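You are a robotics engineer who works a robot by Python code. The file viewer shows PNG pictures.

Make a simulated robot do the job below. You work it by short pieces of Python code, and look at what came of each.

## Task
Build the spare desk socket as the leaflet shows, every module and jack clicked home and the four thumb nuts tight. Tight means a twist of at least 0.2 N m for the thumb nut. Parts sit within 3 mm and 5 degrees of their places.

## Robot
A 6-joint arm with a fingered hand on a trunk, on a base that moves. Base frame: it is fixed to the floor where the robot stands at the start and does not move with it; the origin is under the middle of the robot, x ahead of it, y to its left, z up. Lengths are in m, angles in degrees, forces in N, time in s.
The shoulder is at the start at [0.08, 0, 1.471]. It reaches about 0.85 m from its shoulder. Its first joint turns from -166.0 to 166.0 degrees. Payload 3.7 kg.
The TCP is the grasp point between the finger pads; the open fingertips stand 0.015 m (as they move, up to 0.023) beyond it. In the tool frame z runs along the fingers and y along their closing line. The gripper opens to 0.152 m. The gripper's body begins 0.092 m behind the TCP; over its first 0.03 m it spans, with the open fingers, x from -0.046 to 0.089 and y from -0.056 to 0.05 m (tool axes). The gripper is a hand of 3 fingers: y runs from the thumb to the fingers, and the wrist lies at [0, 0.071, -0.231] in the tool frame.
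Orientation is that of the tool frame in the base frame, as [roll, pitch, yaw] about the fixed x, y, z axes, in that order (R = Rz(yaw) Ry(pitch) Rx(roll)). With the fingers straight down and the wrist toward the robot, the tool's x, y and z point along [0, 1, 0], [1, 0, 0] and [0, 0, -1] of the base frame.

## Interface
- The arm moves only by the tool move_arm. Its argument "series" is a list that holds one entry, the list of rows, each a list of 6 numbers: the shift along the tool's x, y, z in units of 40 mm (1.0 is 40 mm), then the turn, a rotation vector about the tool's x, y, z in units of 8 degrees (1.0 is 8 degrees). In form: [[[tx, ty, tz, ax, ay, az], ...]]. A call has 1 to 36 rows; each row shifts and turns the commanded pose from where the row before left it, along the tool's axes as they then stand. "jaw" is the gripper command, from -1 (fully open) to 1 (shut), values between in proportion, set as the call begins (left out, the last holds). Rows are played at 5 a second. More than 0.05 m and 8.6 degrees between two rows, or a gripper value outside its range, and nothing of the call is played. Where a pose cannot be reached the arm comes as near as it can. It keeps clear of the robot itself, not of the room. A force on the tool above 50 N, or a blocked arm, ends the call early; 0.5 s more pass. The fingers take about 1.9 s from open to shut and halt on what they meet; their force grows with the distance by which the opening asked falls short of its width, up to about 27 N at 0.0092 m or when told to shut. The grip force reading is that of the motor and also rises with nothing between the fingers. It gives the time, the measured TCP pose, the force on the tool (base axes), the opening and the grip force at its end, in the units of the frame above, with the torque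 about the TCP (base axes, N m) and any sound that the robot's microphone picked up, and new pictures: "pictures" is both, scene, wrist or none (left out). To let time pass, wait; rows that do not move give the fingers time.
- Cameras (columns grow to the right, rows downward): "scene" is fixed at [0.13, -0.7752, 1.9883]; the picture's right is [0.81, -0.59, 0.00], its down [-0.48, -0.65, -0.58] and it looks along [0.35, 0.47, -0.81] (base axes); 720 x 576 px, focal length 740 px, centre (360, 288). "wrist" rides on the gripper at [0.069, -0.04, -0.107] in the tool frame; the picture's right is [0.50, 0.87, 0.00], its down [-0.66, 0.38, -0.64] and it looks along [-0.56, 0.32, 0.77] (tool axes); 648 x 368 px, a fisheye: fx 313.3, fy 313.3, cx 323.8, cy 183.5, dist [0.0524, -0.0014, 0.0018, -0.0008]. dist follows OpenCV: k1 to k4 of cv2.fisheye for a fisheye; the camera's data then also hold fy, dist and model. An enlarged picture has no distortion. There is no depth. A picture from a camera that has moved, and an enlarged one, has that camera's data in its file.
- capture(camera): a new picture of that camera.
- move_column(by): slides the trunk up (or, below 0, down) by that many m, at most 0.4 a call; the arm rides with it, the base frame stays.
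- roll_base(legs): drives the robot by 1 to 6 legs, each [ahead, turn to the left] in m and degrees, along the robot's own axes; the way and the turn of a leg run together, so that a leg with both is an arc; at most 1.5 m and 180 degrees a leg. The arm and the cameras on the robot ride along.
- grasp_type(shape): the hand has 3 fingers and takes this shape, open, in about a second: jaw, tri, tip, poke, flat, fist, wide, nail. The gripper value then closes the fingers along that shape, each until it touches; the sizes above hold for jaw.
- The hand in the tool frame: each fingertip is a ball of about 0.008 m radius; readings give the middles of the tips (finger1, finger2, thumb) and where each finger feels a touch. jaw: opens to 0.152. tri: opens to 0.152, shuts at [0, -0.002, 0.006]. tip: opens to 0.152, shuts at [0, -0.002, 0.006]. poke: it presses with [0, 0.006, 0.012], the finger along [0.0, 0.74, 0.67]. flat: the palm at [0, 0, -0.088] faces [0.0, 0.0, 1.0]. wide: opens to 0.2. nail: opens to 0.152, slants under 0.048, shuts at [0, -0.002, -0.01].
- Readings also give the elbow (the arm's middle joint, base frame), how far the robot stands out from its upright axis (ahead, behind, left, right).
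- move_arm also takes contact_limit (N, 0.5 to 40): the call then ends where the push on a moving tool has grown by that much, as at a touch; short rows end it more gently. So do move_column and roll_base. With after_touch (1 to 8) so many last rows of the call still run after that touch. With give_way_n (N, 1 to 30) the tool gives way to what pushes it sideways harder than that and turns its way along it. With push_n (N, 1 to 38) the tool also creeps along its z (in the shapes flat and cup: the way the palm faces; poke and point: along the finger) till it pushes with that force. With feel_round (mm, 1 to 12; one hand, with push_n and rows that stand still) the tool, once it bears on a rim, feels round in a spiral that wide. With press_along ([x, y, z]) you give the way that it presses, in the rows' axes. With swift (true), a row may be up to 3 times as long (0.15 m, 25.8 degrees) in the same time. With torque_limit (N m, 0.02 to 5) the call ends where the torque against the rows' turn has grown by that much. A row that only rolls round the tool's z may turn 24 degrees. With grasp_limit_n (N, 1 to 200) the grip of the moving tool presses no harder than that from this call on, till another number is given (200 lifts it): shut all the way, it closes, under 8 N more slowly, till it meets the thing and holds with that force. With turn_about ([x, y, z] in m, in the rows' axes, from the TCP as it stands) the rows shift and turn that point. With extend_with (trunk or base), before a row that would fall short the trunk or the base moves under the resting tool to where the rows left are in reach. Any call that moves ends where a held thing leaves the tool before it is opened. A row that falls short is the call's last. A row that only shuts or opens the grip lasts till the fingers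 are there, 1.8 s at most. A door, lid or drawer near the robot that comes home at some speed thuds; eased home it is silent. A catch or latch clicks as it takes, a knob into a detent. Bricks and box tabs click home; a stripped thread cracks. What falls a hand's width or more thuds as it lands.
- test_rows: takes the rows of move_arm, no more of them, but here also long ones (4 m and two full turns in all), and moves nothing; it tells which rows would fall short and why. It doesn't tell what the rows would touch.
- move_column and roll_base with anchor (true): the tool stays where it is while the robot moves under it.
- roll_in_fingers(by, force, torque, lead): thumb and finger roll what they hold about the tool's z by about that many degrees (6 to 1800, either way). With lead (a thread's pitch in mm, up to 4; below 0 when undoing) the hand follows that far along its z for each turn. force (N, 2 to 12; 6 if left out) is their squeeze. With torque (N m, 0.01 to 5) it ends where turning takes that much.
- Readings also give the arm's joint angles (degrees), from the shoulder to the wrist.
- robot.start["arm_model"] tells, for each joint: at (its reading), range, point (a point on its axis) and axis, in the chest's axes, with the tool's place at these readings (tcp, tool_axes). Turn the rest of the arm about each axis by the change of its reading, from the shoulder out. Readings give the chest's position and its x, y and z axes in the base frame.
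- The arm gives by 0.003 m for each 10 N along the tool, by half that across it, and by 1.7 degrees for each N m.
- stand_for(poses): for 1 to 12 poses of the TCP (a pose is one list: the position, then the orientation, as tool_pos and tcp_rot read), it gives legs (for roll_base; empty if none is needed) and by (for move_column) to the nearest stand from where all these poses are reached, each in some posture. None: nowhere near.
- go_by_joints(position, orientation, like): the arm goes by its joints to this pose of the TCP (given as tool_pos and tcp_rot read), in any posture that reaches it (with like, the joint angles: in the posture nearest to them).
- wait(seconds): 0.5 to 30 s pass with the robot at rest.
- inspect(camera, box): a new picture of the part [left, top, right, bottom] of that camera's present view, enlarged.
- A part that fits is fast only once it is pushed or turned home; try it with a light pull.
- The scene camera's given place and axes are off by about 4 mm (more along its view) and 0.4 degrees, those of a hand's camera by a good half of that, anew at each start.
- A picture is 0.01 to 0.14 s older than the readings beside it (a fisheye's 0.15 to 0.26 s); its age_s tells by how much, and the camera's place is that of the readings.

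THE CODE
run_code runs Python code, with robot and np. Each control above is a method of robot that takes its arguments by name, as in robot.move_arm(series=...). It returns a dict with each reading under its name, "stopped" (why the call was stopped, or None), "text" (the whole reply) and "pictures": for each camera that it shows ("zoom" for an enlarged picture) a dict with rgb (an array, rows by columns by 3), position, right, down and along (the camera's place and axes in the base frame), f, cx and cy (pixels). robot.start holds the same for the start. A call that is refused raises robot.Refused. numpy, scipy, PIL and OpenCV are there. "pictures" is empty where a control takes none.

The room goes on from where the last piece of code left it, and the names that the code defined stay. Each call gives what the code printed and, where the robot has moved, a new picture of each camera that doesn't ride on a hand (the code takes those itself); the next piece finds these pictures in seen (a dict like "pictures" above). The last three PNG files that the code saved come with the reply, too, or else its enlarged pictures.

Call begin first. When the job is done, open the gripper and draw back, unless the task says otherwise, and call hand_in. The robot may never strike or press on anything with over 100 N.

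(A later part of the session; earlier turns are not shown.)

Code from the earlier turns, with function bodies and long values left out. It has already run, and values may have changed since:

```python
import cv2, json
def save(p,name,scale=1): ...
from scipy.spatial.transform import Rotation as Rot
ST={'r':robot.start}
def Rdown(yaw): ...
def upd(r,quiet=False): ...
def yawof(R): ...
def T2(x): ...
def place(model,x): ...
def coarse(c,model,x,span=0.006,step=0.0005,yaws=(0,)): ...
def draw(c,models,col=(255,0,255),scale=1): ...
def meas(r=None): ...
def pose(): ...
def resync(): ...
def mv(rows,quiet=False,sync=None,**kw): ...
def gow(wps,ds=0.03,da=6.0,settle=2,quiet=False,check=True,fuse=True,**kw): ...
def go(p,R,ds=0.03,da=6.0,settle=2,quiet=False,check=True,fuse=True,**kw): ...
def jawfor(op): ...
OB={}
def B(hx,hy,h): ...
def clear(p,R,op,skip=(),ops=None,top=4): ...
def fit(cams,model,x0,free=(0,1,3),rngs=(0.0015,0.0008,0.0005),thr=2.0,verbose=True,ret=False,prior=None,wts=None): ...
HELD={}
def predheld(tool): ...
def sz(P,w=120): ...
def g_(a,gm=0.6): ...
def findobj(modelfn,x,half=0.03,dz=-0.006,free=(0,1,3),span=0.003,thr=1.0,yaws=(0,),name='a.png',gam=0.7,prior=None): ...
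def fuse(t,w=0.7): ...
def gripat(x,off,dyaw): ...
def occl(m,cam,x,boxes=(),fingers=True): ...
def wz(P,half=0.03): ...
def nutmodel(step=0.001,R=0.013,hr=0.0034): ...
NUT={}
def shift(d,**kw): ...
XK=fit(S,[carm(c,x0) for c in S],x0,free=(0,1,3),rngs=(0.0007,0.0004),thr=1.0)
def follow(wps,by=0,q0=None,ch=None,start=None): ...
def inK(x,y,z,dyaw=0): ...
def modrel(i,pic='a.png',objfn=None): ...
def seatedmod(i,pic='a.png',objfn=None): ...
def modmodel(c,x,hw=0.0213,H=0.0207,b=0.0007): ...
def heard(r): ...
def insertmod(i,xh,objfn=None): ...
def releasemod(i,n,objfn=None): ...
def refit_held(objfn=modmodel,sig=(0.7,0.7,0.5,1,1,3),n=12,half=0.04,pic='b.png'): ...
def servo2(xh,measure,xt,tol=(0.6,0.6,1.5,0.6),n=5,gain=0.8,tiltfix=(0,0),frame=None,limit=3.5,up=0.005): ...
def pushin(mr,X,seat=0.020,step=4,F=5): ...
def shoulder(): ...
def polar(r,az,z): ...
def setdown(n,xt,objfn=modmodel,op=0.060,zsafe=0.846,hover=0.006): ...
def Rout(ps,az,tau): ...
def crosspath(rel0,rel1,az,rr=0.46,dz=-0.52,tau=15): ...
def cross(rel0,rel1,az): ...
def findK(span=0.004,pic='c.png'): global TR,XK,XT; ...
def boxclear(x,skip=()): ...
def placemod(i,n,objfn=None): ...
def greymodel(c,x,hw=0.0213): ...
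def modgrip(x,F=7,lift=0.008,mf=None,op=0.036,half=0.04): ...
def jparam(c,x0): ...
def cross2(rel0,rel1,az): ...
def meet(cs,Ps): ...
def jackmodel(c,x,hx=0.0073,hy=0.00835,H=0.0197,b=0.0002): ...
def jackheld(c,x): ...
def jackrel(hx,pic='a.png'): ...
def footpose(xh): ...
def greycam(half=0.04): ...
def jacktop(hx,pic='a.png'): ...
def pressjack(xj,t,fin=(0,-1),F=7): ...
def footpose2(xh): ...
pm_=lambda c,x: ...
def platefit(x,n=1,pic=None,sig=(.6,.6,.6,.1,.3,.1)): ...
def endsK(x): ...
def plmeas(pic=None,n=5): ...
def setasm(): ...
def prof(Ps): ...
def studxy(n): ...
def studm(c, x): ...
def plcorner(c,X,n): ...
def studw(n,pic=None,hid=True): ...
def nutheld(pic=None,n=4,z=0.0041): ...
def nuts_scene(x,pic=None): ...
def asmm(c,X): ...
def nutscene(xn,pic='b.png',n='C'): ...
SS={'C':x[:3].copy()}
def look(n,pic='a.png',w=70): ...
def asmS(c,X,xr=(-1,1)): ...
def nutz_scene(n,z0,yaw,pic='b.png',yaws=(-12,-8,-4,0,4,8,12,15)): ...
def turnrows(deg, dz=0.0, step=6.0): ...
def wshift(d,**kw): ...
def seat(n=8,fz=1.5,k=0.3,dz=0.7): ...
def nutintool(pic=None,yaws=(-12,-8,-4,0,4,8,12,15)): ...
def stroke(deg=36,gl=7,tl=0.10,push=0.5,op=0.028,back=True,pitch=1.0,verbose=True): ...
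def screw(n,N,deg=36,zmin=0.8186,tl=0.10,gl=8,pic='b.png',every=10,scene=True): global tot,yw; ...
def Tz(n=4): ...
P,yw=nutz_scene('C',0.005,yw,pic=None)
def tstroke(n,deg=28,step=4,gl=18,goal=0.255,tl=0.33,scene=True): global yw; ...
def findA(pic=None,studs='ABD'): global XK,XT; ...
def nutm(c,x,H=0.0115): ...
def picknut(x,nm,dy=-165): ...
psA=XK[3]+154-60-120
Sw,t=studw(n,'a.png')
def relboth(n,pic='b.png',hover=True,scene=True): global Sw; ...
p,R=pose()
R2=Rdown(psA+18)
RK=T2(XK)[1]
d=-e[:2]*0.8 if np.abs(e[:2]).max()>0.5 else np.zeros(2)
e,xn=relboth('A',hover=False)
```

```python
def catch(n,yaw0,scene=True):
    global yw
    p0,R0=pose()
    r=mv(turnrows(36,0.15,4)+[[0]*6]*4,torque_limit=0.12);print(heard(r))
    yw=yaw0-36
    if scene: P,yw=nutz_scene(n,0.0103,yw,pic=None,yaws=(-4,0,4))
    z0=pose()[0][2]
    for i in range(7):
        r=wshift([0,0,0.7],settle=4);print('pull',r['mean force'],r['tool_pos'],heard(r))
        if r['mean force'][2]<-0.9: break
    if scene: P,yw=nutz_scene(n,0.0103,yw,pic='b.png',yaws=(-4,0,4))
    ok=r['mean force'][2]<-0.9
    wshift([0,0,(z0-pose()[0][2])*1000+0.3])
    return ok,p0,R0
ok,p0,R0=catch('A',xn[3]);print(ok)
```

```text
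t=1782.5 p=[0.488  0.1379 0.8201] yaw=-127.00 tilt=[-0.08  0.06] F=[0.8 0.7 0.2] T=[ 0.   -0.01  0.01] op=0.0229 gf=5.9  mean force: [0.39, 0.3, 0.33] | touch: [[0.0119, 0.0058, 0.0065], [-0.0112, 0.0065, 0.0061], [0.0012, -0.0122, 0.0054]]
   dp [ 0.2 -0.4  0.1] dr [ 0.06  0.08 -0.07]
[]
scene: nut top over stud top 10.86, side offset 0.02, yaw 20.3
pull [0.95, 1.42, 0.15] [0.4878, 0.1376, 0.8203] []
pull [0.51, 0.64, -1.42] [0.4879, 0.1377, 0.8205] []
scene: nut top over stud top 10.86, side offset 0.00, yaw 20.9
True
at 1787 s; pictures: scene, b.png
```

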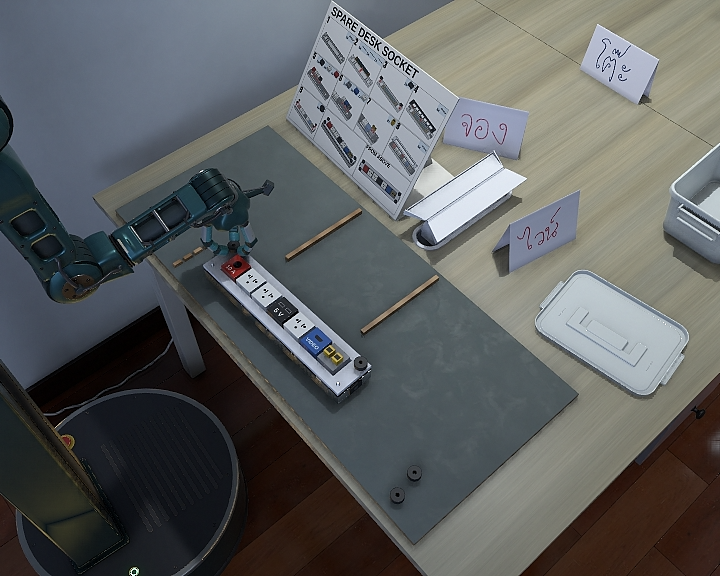

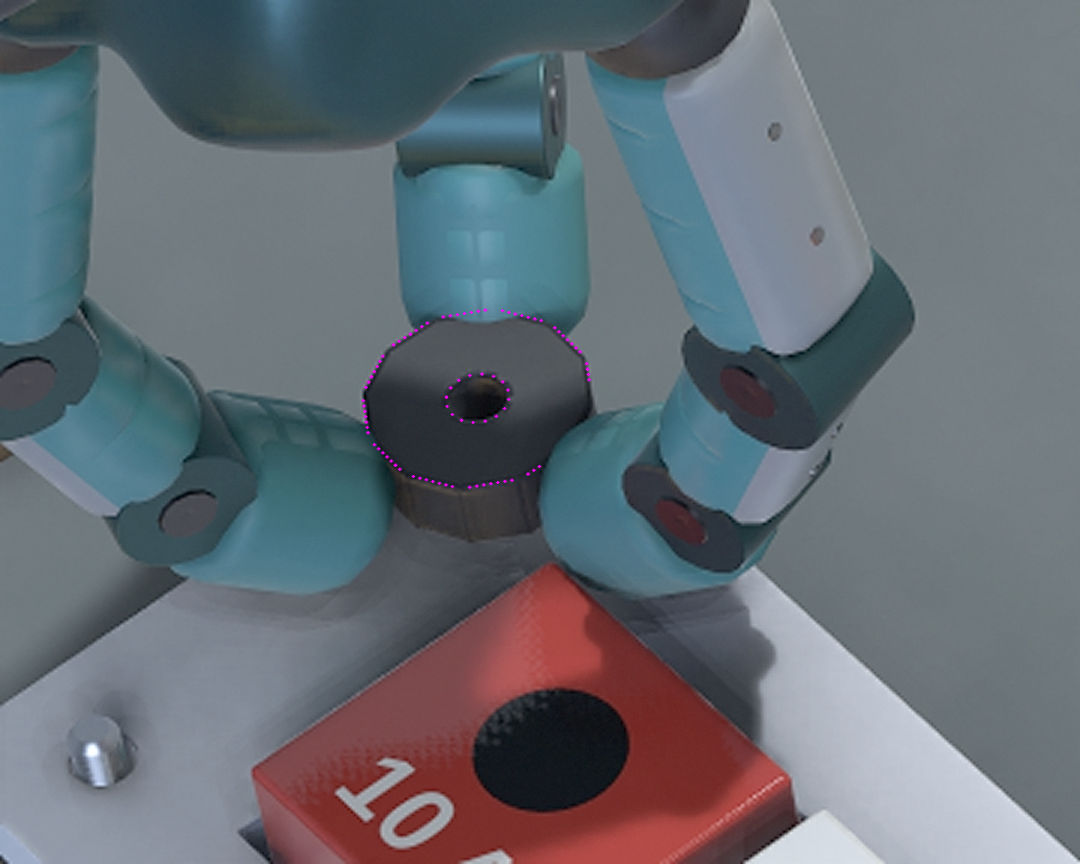

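```python
def tolevel(p0,R0):
    mv([[0]*6]*2,jaw=jawfor(0.028),quiet=True)
    p,R=pose();go(p,R0,da=6,settle=1,fuse=False,check=False,quiet=True)
    r=wshift([0,0,-1.5],settle=4,contact_limit=3)
    for i in range(12):
        r=wshift([0,0,-0.6],settle=4)
        if r['mean force'][2]>0.9: break
    print('touch',pose()[0][2].round(4),r['tool_pos'],r['mean force'],r.get('touch'))
    r=wshift([0,0,2.6],settle=1);r=wshift([0,0,-1.2],settle=4);print(r['tool_pos'],r['mean force'])
    nutintool('a.png')
tolevel(p0,R0)
tot=36
res=screw('A',20,zmin=pose()[0][2])
```

```text
touch 0.8176 [0.4882, 0.1383, 0.8184] [-0.18, -0.09, 1.97] [[0.0162, 0.0134, 0.0162], [-0.0172, 0.0118, 0.016], None]
[0.4885, 0.1385, 0.8185] [-0.12, -0.12, 0.15]
nut in tool [-2.6   1.63  4.09] deeper by -5.12, side 0.79, yaw 20.5 (to flats 6.4)
1801   72 F0=[-0.  -0.   0.1] F=[0.1 0.1 0.2] Tz=0.07 op=0.0213 gf=7.9 z=0.8190  
1807  108 F0=[0.2 0.4 0.2] F=[ 2.1 -1.8  0.1] Tz=0.04 op=0.0205 gf=7.8 z=0.8190  
1813  144 F0=[-0.1  0.4  0.4] F=[-0.4  0.  -0.1] Tz=0.02 op=0.0198 gf=5.6 z=0.8190  
1819  180 F0=[ 0.2 -0.3  0.4] F=[-0.3 -0.2 -0.2] Tz=0.05 op=0.0197 gf=8.1 z=0.8190  
1825  216 F0=[0.1 0.2 0.2] F=[0.3 0.8 0.2] Tz=0.05 op=0.0185 gf=5.2 z=0.8190  
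1832  252 F0=[0.1 0.3 0.3] F=[-0.3  2.6  0. ] Tz=0.05 op=0.0196 gf=8.0 z=0.8190  
1838  288 F0=[0.3 0.1 0.2] F=[1.6 0.3 0. ] Tz=-0.01 op=0.0224 gf=5.4 z=0.8190  
1844  324 F0=[ 0.4 -0.4 -0.1] F=[0.2 0.2 0. ] Tz=0.06 op=0.0209 gf=5.3 z=0.8190  
1850  360 F0=[ 0.4 -0.6  0.6] F=[-0.2  0.2 -0. ] Tz=0.01 op=0.0203 gf=8.2 z=0.8190  
1856  396 F0=[-0.   0.4  0.2] F=[ 0.7  2.2 -0.2] Tz=0.00 op=0.0210 gf=7.9 z=0.8190  
scene: nut top over stud top 9.89, side offset 0.03, yaw 4.0
1862  432 F0=[0.4 0.9 0.8] F=[3.3 1.2 0. ] Tz=0.05 op=0.0183 gf=8.0 z=0.8190  
1868  468 F0=[ 0.5 -0.3  0.4] F=[0.  0.2 0.2] Tz=0.03 op=0.0202 gf=5.2 z=0.8190  
1875  504 F0=[0.  0.1 0.1] F=[0.6 1.7 0. ] Tz=0.02 op=0.0190 gf=7.9 z=0.8190  
1882  540 F0=[-0.2 -0.2  0.1] F=[-0.7  0.4 -0.2] Tz=0.03 op=0.0214 gf=7.6 z=0.8190  
1888  576 F0=[0.1 0.4 0.4] F=[ 2.7  0.9 -0.1] Tz=0.04 op=0.0208 gf=8.0 z=0.8190  
1895  612 F0=[ 0.6  0.4 -0. ] F=[ 0.1 -0.  -0.2] Tz=0.03 op=0.0207 gf=5.7 z=0.8190  
1901  648 F0=[ 0.1 -0.3  0.3] F=[-0.2 -0.1 -0.1] Tz=0.00 op=0.0186 gf=8.1 z=0.8190  
1907  684 F0=[-0.5  0.3  0.4] F=[ 0.5 -0.2 -0.2] Tz=0.03 op=0.0222 gf=5.5 z=0.8190  
1913  720 F0=[0.2 0.8 0.6] F=[0.1 0.6 0.3] Tz=0.02 op=0.0202 gf=7.8 z=0.8190  
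1919  756 F0=[0.2 0.3 0.4] F=[ 0.5  0.8 -0.5] Tz=0.01 op=0.0211 gf=7.2 z=0.8190  
scene: nut top over stud top 8.82, side offset 0.03, yaw 19.5
at 1922 s; pictures: scene, a.png, b.png
```

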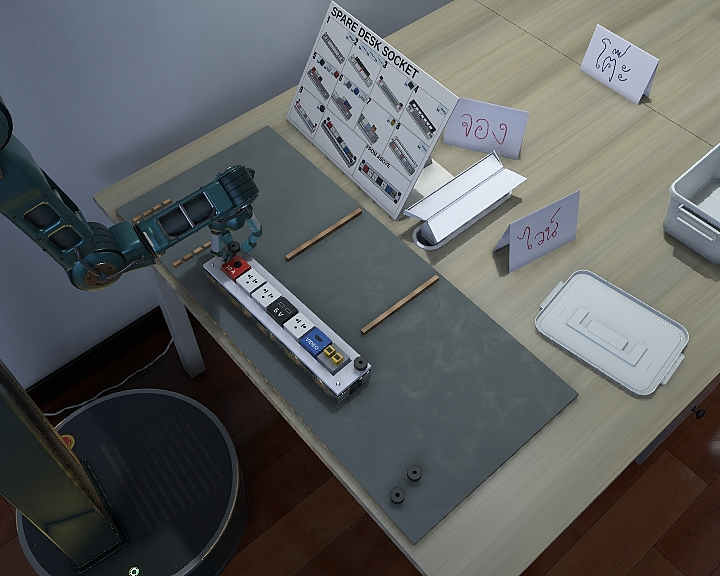

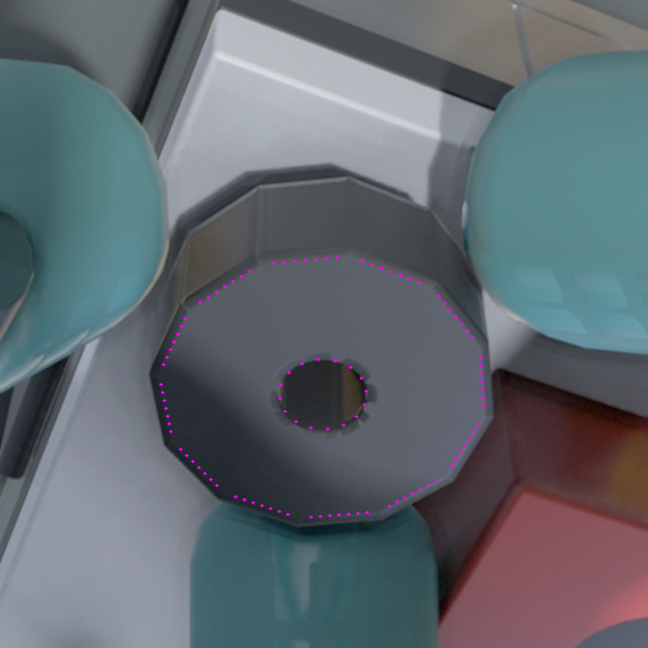

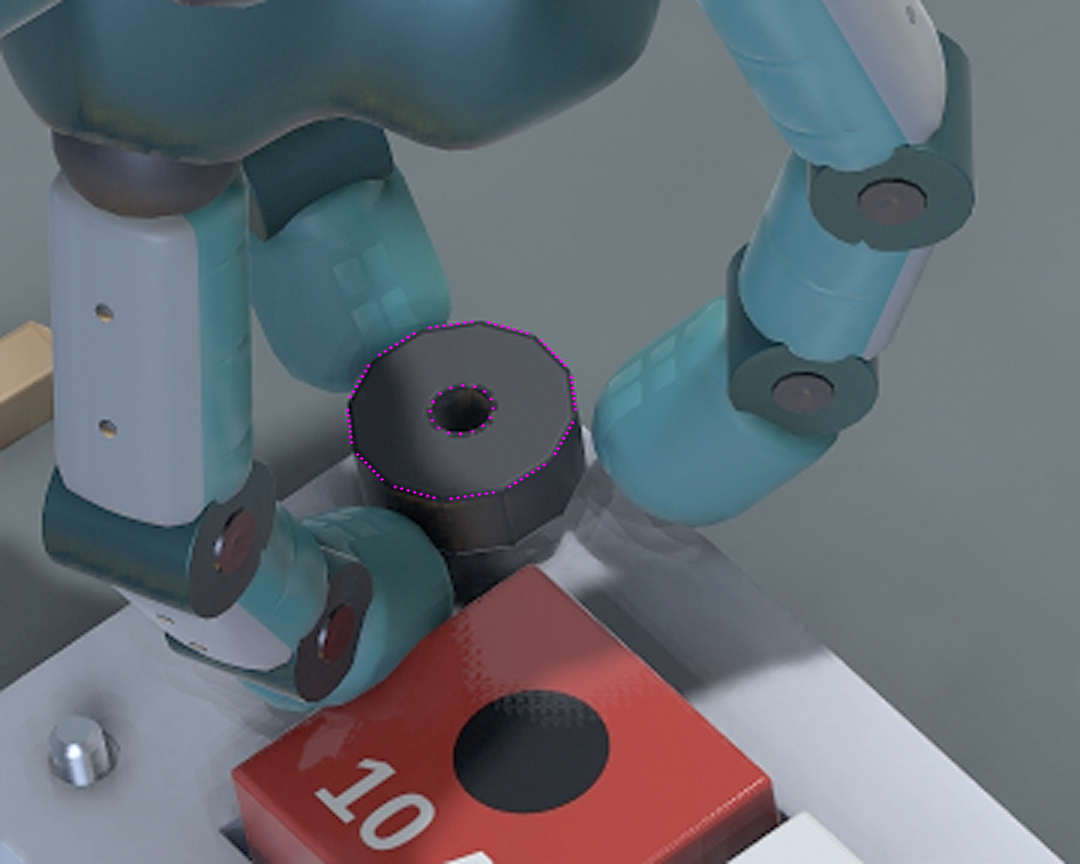

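```python
res=screw('A',34,zmin=pose()[0][2])
```

```text
1926  792 F0=[-0.1 -0.6  0.3] F=[-0.5 -0.1  0.2] Tz=-0.01 op=0.0226 gf=8.0 z=0.8190  
1932  828 F0=[-0.3  0.3  0.1] F=[-0.6  0.4  0. ] Tz=0.02 op=0.0224 gf=7.9 z=0.8190  
1938  864 F0=[-0.1  0.6  0. ] F=[ 2.4  1.7 -0.2] Tz=0.00 op=0.0209 gf=8.0 z=0.8190  
1944  900 F0=[0.9 0.9 0.2] F=[1.1 0.5 0.8] Tz=0.04 op=0.0195 gf=5.9 z=0.8190  
1950  936 F0=[ 0.3 -0.   0.5] F=[-0.5 -0.2  0.1] Tz=0.01 op=0.0217 gf=5.9 z=0.8190  
1956  972 F0=[-0.7 -0.4  0.3] F=[-0.1 -0.   0.1] Tz=0.00 op=0.0205 gf=8.3 z=0.8190  
1962 1008 F0=[-0.4  0.2  0. ] F=[0.1 0.  0.1] Tz=0.01 op=0.0212 gf=8.2 z=0.8190  
1969 1044 F0=[0.1 0.8 0.5] F=[ 0.3  0.3 -0.2] Tz=-0.03 op=0.0192 gf=7.8 z=0.8190  
1975 1080 F0=[ 0.5 -0.2  0.2] F=[ 0.1 -0.1  0.5] Tz=-0.01 op=0.0212 gf=5.6 z=0.8190  
1981 1116 F0=[-0.   0.1  0.3] F=[-0.3  0.1  0.4] Tz=0.01 op=0.0212 gf=7.8 z=0.8190  
scene: nut top over stud top 7.81, side offset 0.02, yaw 4.8
1987 1152 F0=[-0.6  0.7  0.2] F=[1.2 2.4 0.2] Tz=0.05 op=0.0189 gf=8.1 z=0.8190  
1994 1188 F0=[-0.1  1.3  0.1] F=[1.2 2.7 0.1] Tz=0.06 op=0.0203 gf=8.3 z=0.8190  
2000 1224 F0=[-0.3 -0.2  0.2] F=[ 0.2 -3.2  0.4] Tz=0.01 op=0.0214 gf=8.3 z=0.8190  
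2006 1260 F0=[ 0.5 -0.5  0.2] F=[-0.5  0.3 -0.2] Tz=0.02 op=0.0197 gf=5.6 z=0.8190  
2013 1296 F0=[-0.2  0.2  0.3] F=[0.8 2.6 0.2] Tz=0.04 op=0.0210 gf=7.8 z=0.8190  
2019 1332 F0=[-0.1  0.4  0.7] F=[ 0.2 -0.  -0.1] Tz=0.02 op=0.0211 gf=5.7 z=0.8190  
2025 1368 F0=[0.6 0.4 0.1] F=[ 2.  -1.5  0.2] Tz=0.00 op=0.0201 gf=8.3 z=0.8190  
2031 1404 F0=[ 0.3 -0.2  0.4] F=[ 0.2 -0.1 -0.2] Tz=-0.03 op=0.0180 gf=8.3 z=0.8190  
2038 1440 F0=[-0.6  0.6  0.3] F=[-0.   0.7  0.1] Tz=0.04 op=0.0186 gf=5.3 z=0.8190  
2044 1476 F0=[-0.   0.8 -0.1] F=[ 0.5 -0.7 -0.1] Tz=0.01 op=0.0227 gf=8.0 z=0.8190  
scene: nut top over stud top 6.80, side offset 0.00, yaw 20.5
2050 1512 F0=[0.8 0.4 0.4] F=[1.2 1.2 0.6] Tz=0.03 op=0.0219 gf=6.0 z=0.8190  
2058 1548 F0=[ 0.3  0.  -0.1] F=[-0.8 -0.2  0. ] Tz=0.10 op=0.0188 gf=8.2 z=0.8190  
2065 1579 F0=[-0.4  0.2  0.2] F=[-1.   0.2 -0.8] Tz=0.04 op=0.0202 gf=8.3 z=0.8190  stopped in row 6: the torque grew by the amount asked; the commanded pose is now the measured one
at 2065 s; pictures: scene, b.png
```

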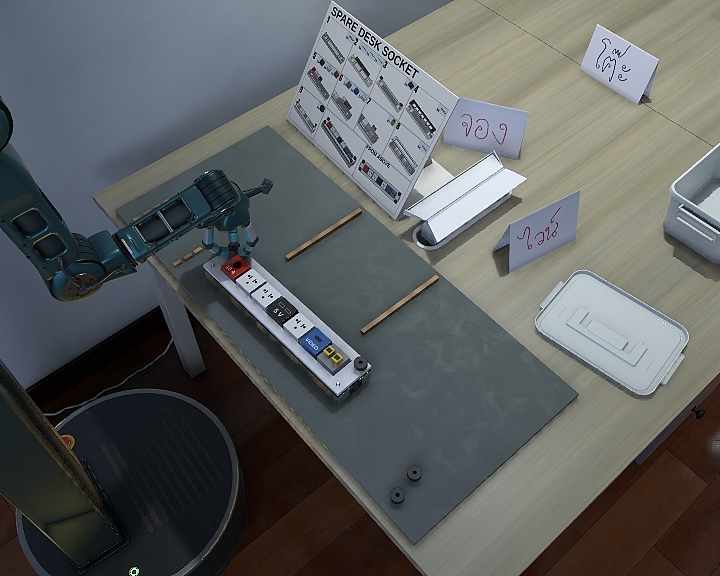

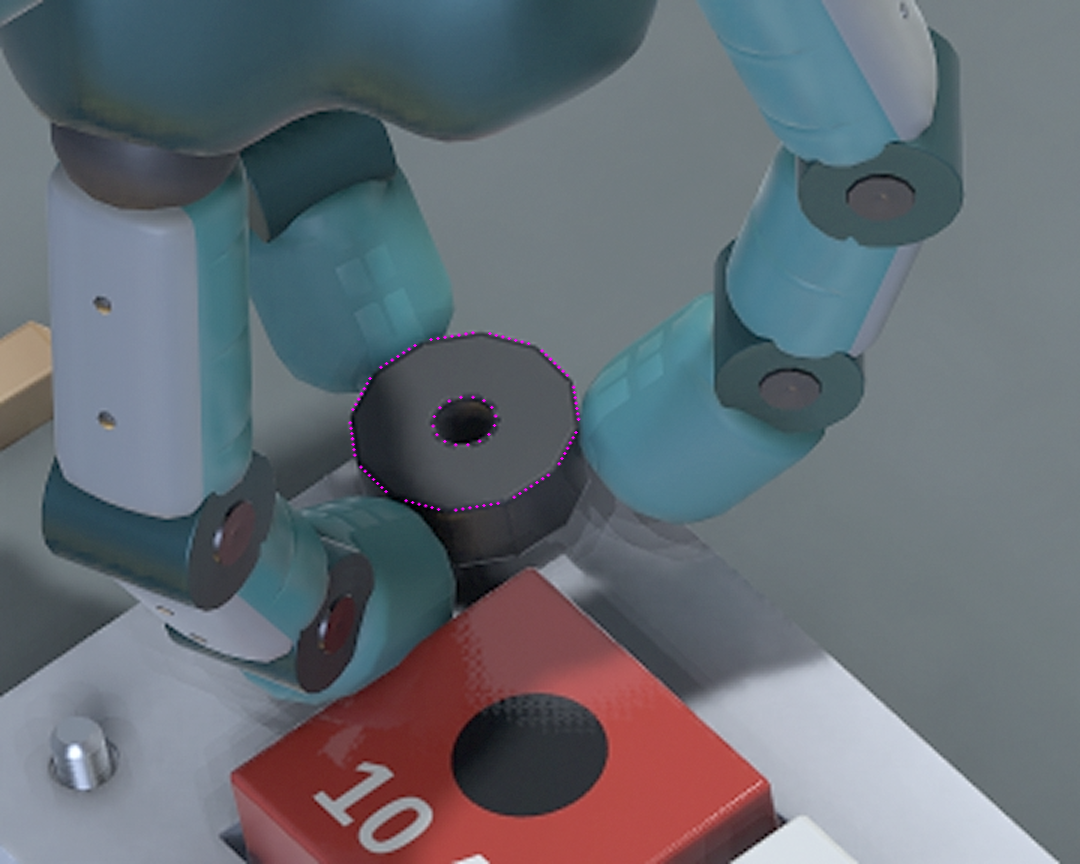

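```python
def tighten(n,psc,goal=0.26,N=6,scene=True):
    global yw
    mv([[0]*6]*3,jaw=jawfor(0.033),quiet=True)
    for k in range(N):
        x,_=nutintool(None);best=None
        for d in np.arange(15,-7,-1.0):
            ph=(x[3]-(psc+d)-165+15)%30-15
            sc=-max(0,ph+2)*2-max(0,-11-ph)*2+d*0.3
            if best is None or sc>best[0]: best=(sc,d,ph)
        _,d,ph=best;p,R=pose()
        r=go(p,Rot.from_euler('z',(psc+d-yawof(R)+180)%360-180,degrees=True).as_matrix()@R,da=6,settle=4,fuse=False,check=False,quiet=True)
        if r['mean force'][2]>0.8 or (r.get('touch') and any(t is not None and t[2]>0.012 for t in r['touch'])):
            print('tips touch',r['mean force'],r.get('touch'));wshift([0,0,0.6])
        print('stroke',k,'start %.0f phase %.0f'%(d,ph))
        Tm=tstroke(n,deg=min(28,d+18),gl=200,goal=goal,tl=0.35,scene=scene)
        if Tm>goal: break
    return Tm
Tm=tighten('A',psA,N=2)
```

```text
nut in tool [-0.65  0.76  4.1 ] deeper by -2.18, side 1.02, yaw 18.4 (to flats 5.7)
stroke 0 start 3 phase -11
closed [-0.21, -1.04, 0.28] 27.2 0.0162
  yaw -109.7 T=[ 0.    -0.007  0.09 ] F=[-2.  -3.   0.3] op=0.0162 gf=27.1  
  yaw -113.9 T=[-0.017  0.017  0.103] F=[-1.7 -2.1  0. ] op=0.0160 gf=27.1  
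  yaw -117.6 T=[ 0.003 -0.03   0.097] F=[-1.1  0.3  0.2] op=0.0157 gf=27.1  
  yaw -121.6 T=[ 0.013 -0.003  0.137] F=[-0.8 -0.6 -1. ] op=0.0156 gf=26.6  
  yaw -125.8 T=[ 0.    -0.02   0.133] F=[-0.8 -0.8 -1.5] op=0.0156 gf=27.6  
back [-0.29, 0.08, 0.52] None
scene: nut top over stud top 7.02, side offset 0.16, yaw 2.6
nut in tool [-0.18  0.49  4.1 ] deeper by -1.43, side 1.01, yaw 3.2 (to flats 3.9)
nut in tool [-0.2   0.51  4.1 ] deeper by -1.46, side 1.02, yaw 2.8 (to flats 3.6)
stroke 1 start 15 phase -8
closed [-1.18, 0.49, 0.26] 27.0 0.016
  yaw -97.6 T=[ 0.003 -0.017  0.14 ] F=[-1.5  1.3  0.1] op=0.0160 gf=26.9  
  yaw -101.7 T=[ 0.003 -0.023  0.133] F=[-2.   2.   0.3] op=0.0160 gf=26.7  
  yaw -105.6 T=[-0.013  0.003  0.173] F=[-1.8  1.7 -0.2] op=0.0161 gf=26.8  
  yaw -109.7 T=[ 0.003 -0.02   0.163] F=[-1.2  3.2  0.4] op=0.0160 gf=27.2  
  yaw -113.5 T=[0.01  0.01  0.197] F=[-1.4  3.6 -0.4] op=0.0160 gf=26.8  
  yaw -117.4 T=[0.007 0.023 0.18 ] F=[-1.   3.3  0.7] op=0.0160 gf=26.7  
  yaw -121.4 T=[0.033 0.017 0.213] F=[-0.8  4.  -0.3] op=0.0159 gf=26.7  
back [0.1, -0.2, 0.11] None
scene: nut top over stud top 6.74, side offset 0.63, yaw 9.1
nut in tool [-0.06  0.2   4.1 ] deeper by -1.07, side 0.82, yaw 8.9 (to flats -2.1)
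at 2117 s; pictures: scene, b.png, a.png
```

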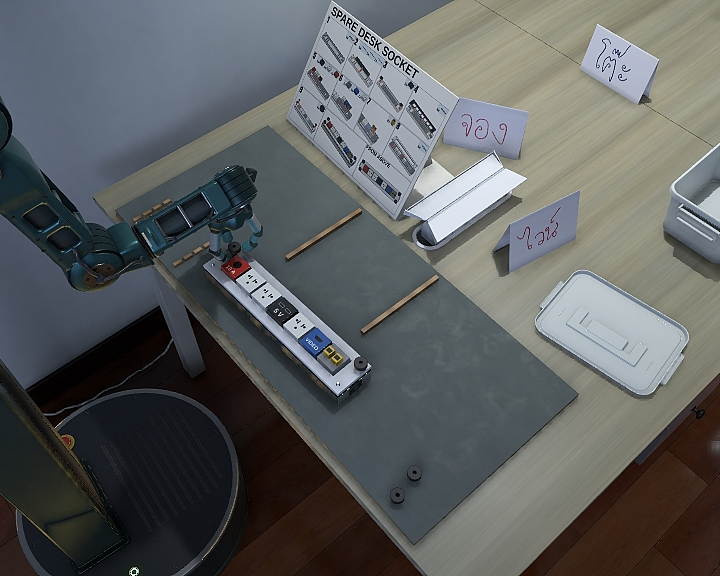

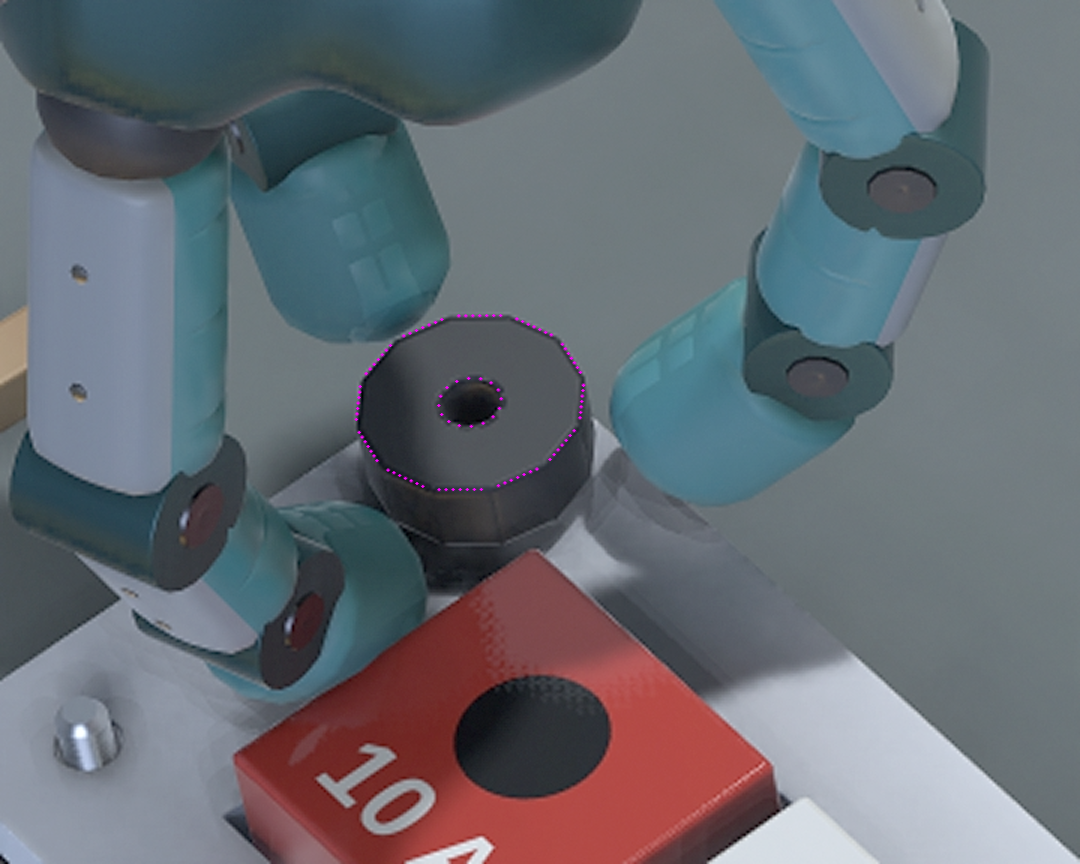

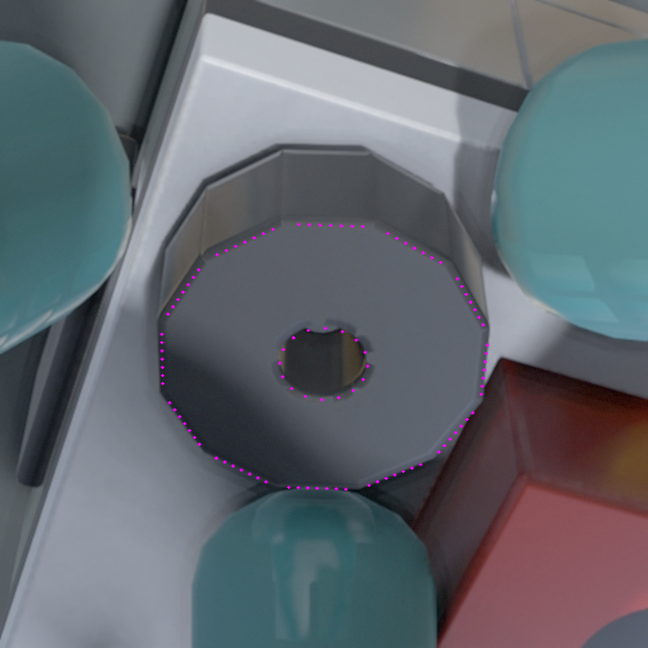

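```python
Tm=tighten('A',psA,N=2)
```

```text
nut in tool [0.15 0.23 4.1 ] deeper by -0.84, side 0.95, yaw 11.0 (to flats 0.0)
stroke 0 start 15 phase -0
closed [0.83, -0.15, 0.06] 18.5 0.021
  yaw -97.7 T=[ 0.    -0.013  0.08 ] F=[ 1.9 -1.7 -0.3] op=0.0214 gf=26.9  
  yaw -101.7 T=[-0.013 -0.05   0.213] F=[ 0.4 -3.7  0. ] op=0.0215 gf=26.5  
  yaw -105.6 T=[ 0.    -0.027  0.2  ] F=[ 0.6 -4.   0.5] op=0.0215 gf=27.1  
  yaw -109.4 T=[ 0.013 -0.057  0.2  ] F=[ 1.7 -2.7 -0.5] op=0.0215 gf=26.9  
  yaw -113.5 T=[ 0.01  -0.017  0.213] F=[-0.7 -3.3  0.5] op=0.0219 gf=27.1  
  yaw -117.3 T=[-0.007 -0.013  0.227] F=[ 0.2 -1.  -0.1] op=0.0221 gf=27.2  
  yaw -121.5 T=[ 0.023 -0.01   0.22 ] F=[-1.  -2.3  0.4] op=0.0220 gf=26.5  
back [0.15, 0.06, -0.11] None
scene: nut top over stud top 7.04, side offset 0.63, yaw 21.6
nut in tool [-0.69  0.07  4.1 ] deeper by -1.75, side 0.39, yaw 21.9 (to flats 11.1)
nut in tool [-0.67  0.07  4.1 ] deeper by -1.72, side 0.40, yaw 21.9 (to flats 11.0)
stroke 1 start 6 phase -10
closed [0.22, 0.46, 0.27] 22.9 0.0198
  yaw -106.4 T=[-0.013  0.003  0.147] F=[ 2.2  1.3 -0.1] op=0.0199 gf=26.9  
  yaw -110.5 T=[ 0.013 -0.007  0.27 ] F=[2.5 0.4 0.5] op=0.0199 gf=27.3  
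  again 0.260
  yaw -114.5 T=[-0.017 -0.013  0.243] F=[ 2.2 -1.9 -0.2] op=0.0199 gf=27.2  
  yaw -118.5 T=[ 0.    -0.037  0.283] F=[ 2.4 -2.1 -0.1] op=0.0200 gf=27.0  
  again 0.268
back [-0.33, -0.2, 0.19] None
scene: nut top over stud top 6.89, side offset 0.50, yaw 15.9
nut in tool [-1.25  0.46  4.1 ] deeper by -2.69, side 0.46, yaw 16.5 (to flats 14.5)
at 2159 s; pictures: scene, b.png, a.png
```

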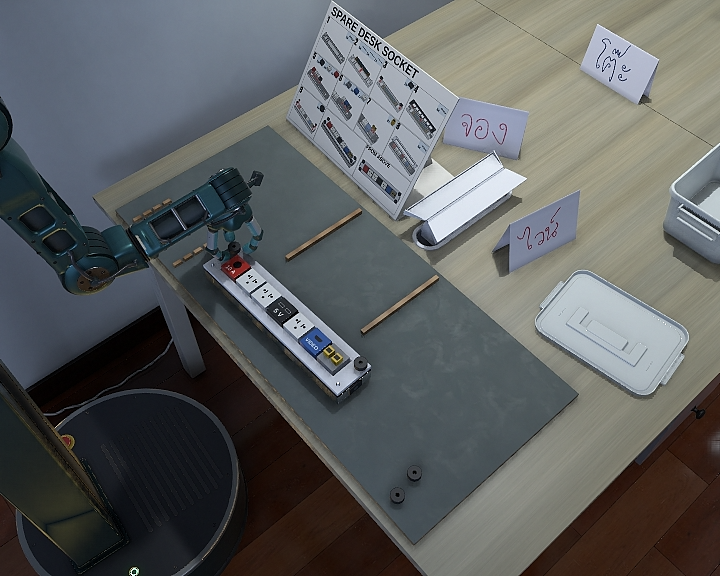

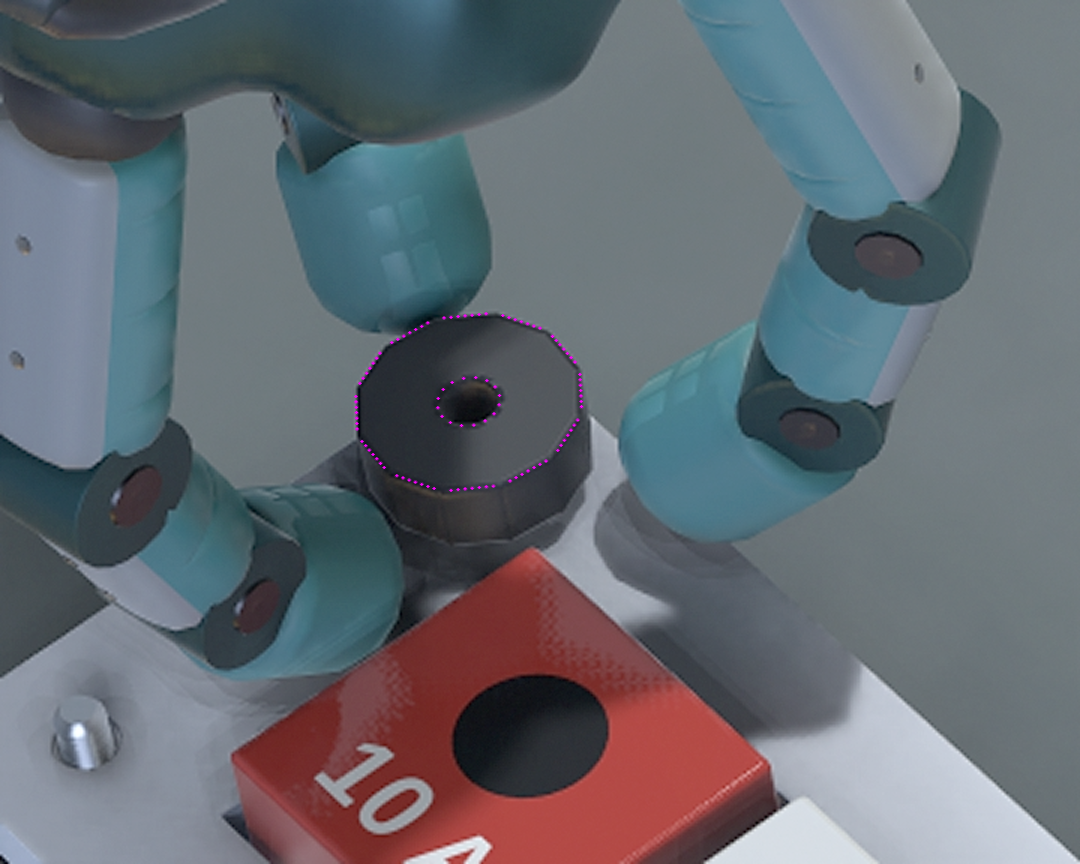

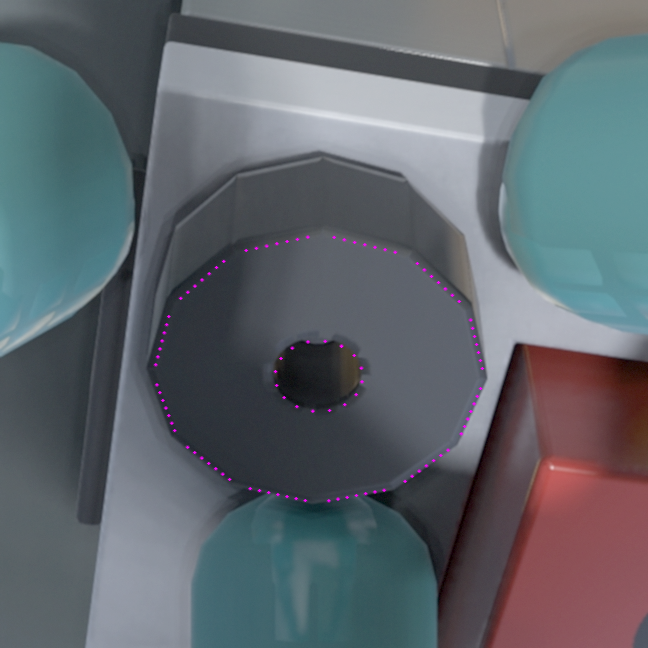

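```python
p,R=pose();r=go(p+[0,0,0.05],R,ds=0.006,settle=1,contact_limit=3)
OB['nutA']=(inK(-0.1855,0.0275,0.0205)[:4],B(0.0125,0.0125,0.0125))
p,R=pose();mid=polar(0.56,-60,0.885);ps=-60-150
print(follow([(polar(0.45,-10,0.885),-140),(mid,ps)]))
print(follow([(mid,ps)],-0.19,start=(mid,ps)))
r=gow([(polar(0.45,-10,0.885),Rdown(-140)),(mid,Rdown(ps))],ds=0.025,da=6,settle=1,jaw=jawfor(0.045),grasp_limit_n=6)
r=upd(robot.move_column(by=-0.19,anchor=True));resync();print(shoulder(),r['elbow'],r['joint angles'],r['stands out'])
ims=[]
for nm in ('nut4','nut3'):
    x=NUT[nm].copy();x[2]=0.7722;c=wz(x[:3],0.04);ims.append(draw(dict(c,rgb=g_(c['rgb'],0.7)),place(nutm(c,x),x)))
save(np.hstack([cv2.resize(i,(576,576)) for i in ims]),'a.png')
a=sz(studxy('A'),60);save(g_(a['rgb'],0.7),'b.png',1.5)
```

```text
t=2160.9 p=[0.4892 0.1376 0.8672] yaw=-103.00 tilt=[-0.05  0.22] F=[-0.5  0.9 -0.1] T=[-0.04  0.01  0.01] op=0.0336 gf=0.0  
   dp [ 1.1  1.1 -1.2] dr [ 0.05 -0.22 -0.07]
[(0.0, [18, 20, 89, 33, -85, 126]), (0.0, [64, 38, 58, 24, -63, 141])]
[(0.1, [64, 47, 82, 21, -94, 154])]
t=2166.4 p=[ 0.4327 -0.3945  0.8886] yaw=150.00 tilt=[0.14 0.04] F=[-0.5 -0.2 -0.2] T=[-0.01 -0.01  0.02] op=0.0452 gf=0.1  
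   dp [-2.   0.5  3.6] dr [ 0.04 -0.14 -0.  ]
t=2169.7 p=[ 0.4355 -0.3946  0.8886] yaw=150.10 tilt=[ 0.22 -0.01] F=[ 0.  -1.  -0.2] T=[ 0.02 -0.02 -0.03] op=0.0452 gf=0.1  
[0.1547 0.0874 1.1857] [0.2751, -0.1571, 0.9802] [64.0, 47.1, 0.0, 82.6, 21.3, -94.4, 154.3] [0.429, 0.268, 0.304, 0.593]
at 2170 s; pictures: scene, a.png, b.png
```

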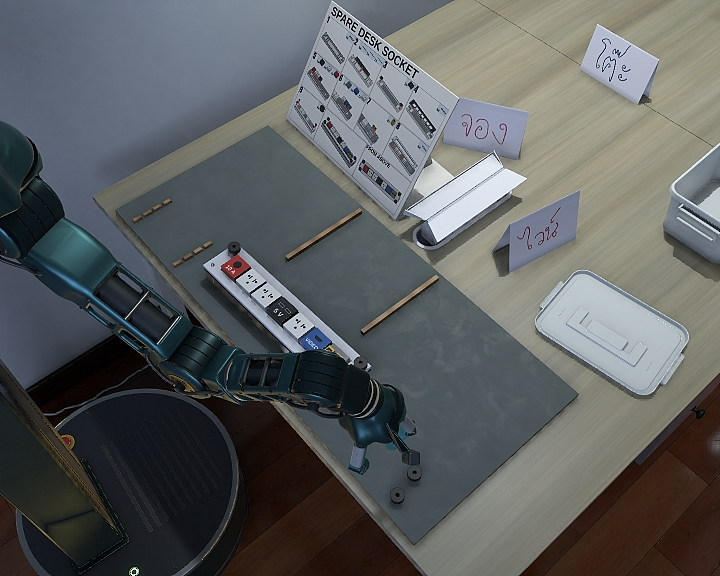

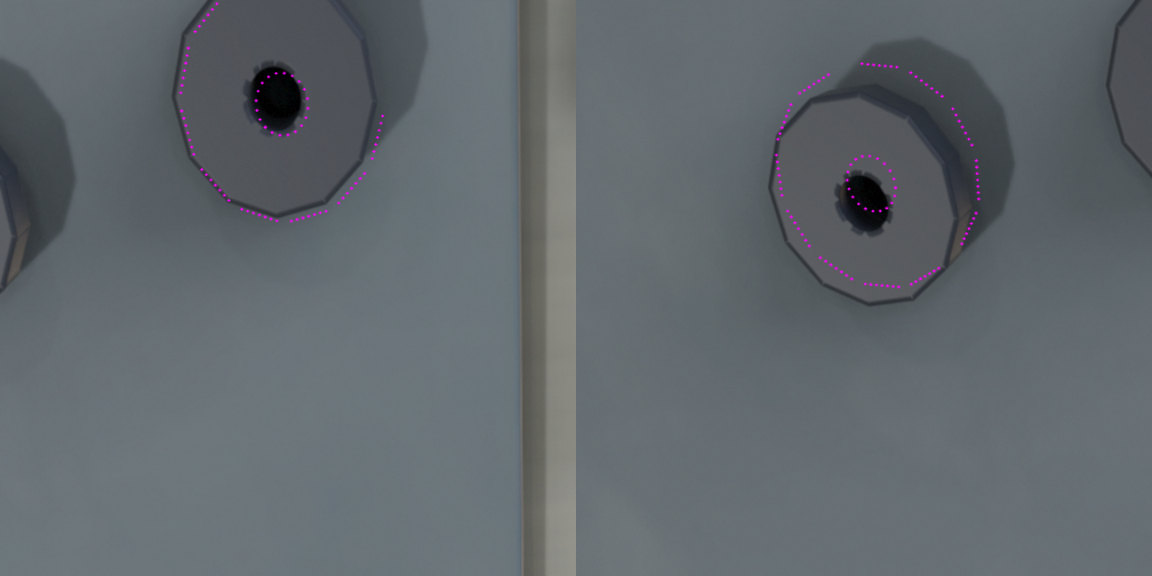

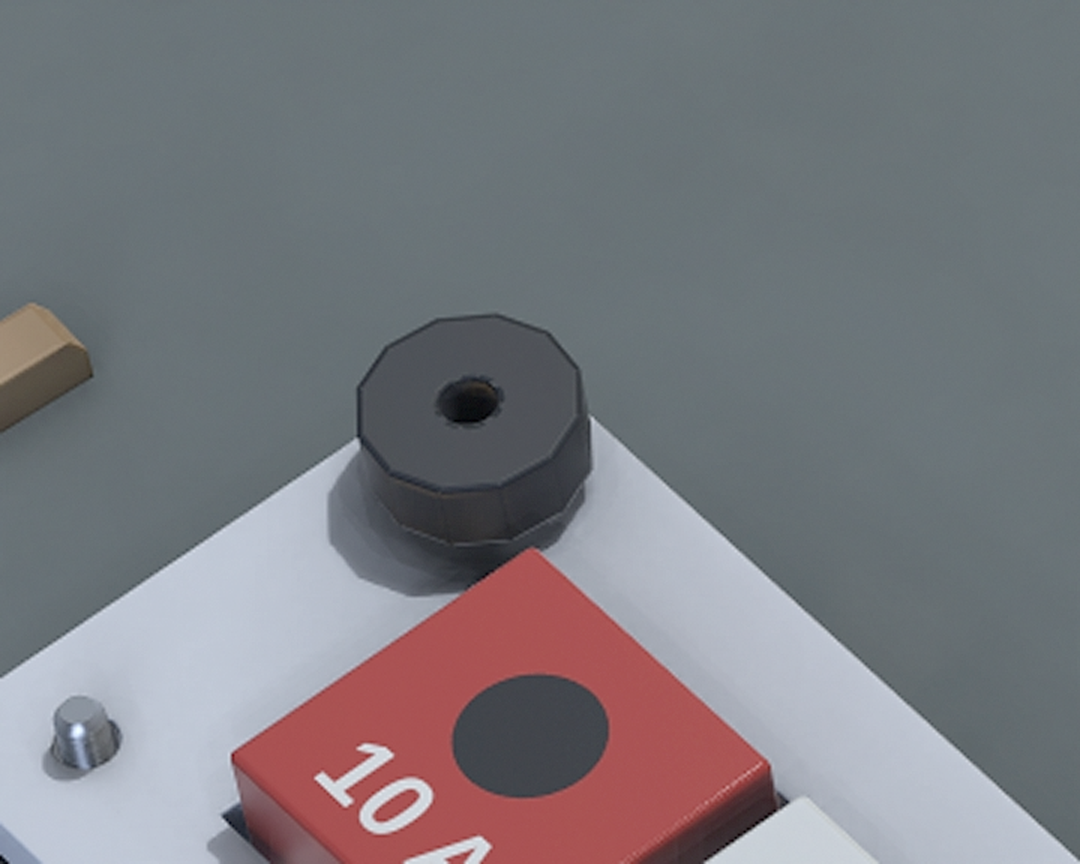

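```python
x=NUT['nut3'].copy();x[2]=0.7722
x3,t=findobj(nutm,x,half=0.03,dz=-0.004,span=0.005,yaws=(-10,-5,0,5,10,15),name=None);NUT['nut3']=x3;OB['nut3']=(x3[:4],B(0.0125,0.0125,0.012))
x=NUT['nut4'].copy();x[2]=0.7722
g,Rg=gripat(x,(0,0,0.004),120-0);Rg=Rdown(148);print(follow([(g+[0,0,0.04],148),(g,148)]))
r=go(g+[0,0,0.04],Rg,ds=0.012,settle=3,contact_limit=4)
x,t=findobj(nutm,x,half=0.025,dz=-0.004,span=0.005,yaws=(-10,-5,0,5,10,15));fuse(t);NUT['nut4']=x
for dy in (105,135):
    g,Rg=gripat(x,(0,0,0.004),dy);print(dy,yawof(Rg),clear(g,Rg,0.031,skip=('nut4',)),follow([(g,yawof(Rg))]))
w=robot.capture(camera='wrist')['pictures']['wrist'];save(g_(w['rgb'],0.7),'c.png',2)
c=wz(studxy('C'),0.03);save(g_(c['rgb'],0.7),'b.png',1.5)
```

```text
fit [ 0.4969 -0.441   0.7722 21.5944  0.      0.    ] n [95] med 0.05 mm inl 0.98
TCP in object frame [-40.82  65.82 116.15] yaw diff 128.52
[(0.0, [65, 53, 54, 22, -73, 147]), (0.0, [65, 52, 47, 23, -65, 144])]
t=2174.2 p=[ 0.4441 -0.4522  0.8147] yaw=148.00 tilt=[-0.36 -0.01] F=[-0.5  0.6  0. ] T=[ 0.01 -0.02  0.02] op=0.0452 gf=0.2  mean force: [0.0, -0.23, 0.18]
   dp [-3.1  0.3 -1.5] dr [-0.01  0.36 -0.  ]
fit [ 0.4473 -0.4529  0.7722 28.8087  0.      0.    ] n [90] med 0.07 mm inl 1.00
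TCP in object frame [-2.12  2.25 42.64] yaw diff 119.19
105 133.80869474522856 [(19.0, 'nut3', 'f2'), (134.6, 'asm', 'f2'), (155.5, 'nutC', 'f2'), (171.7, 'mods', 'f2')] [(0.0, [63, 49, 52, 12, -63, 161])]
135 163.80869474522856 [(7.8, 'nut3', 'th'), (138.5, 'asm', 'f2'), (168.6, 'nutC', 'f2'), (177.3, 'mods', 'f2')] [(0.1, [67, 56, 38, 32, -69, 125])]
at 2174 s; pictures: scene, a.png, c.png, b.png
```

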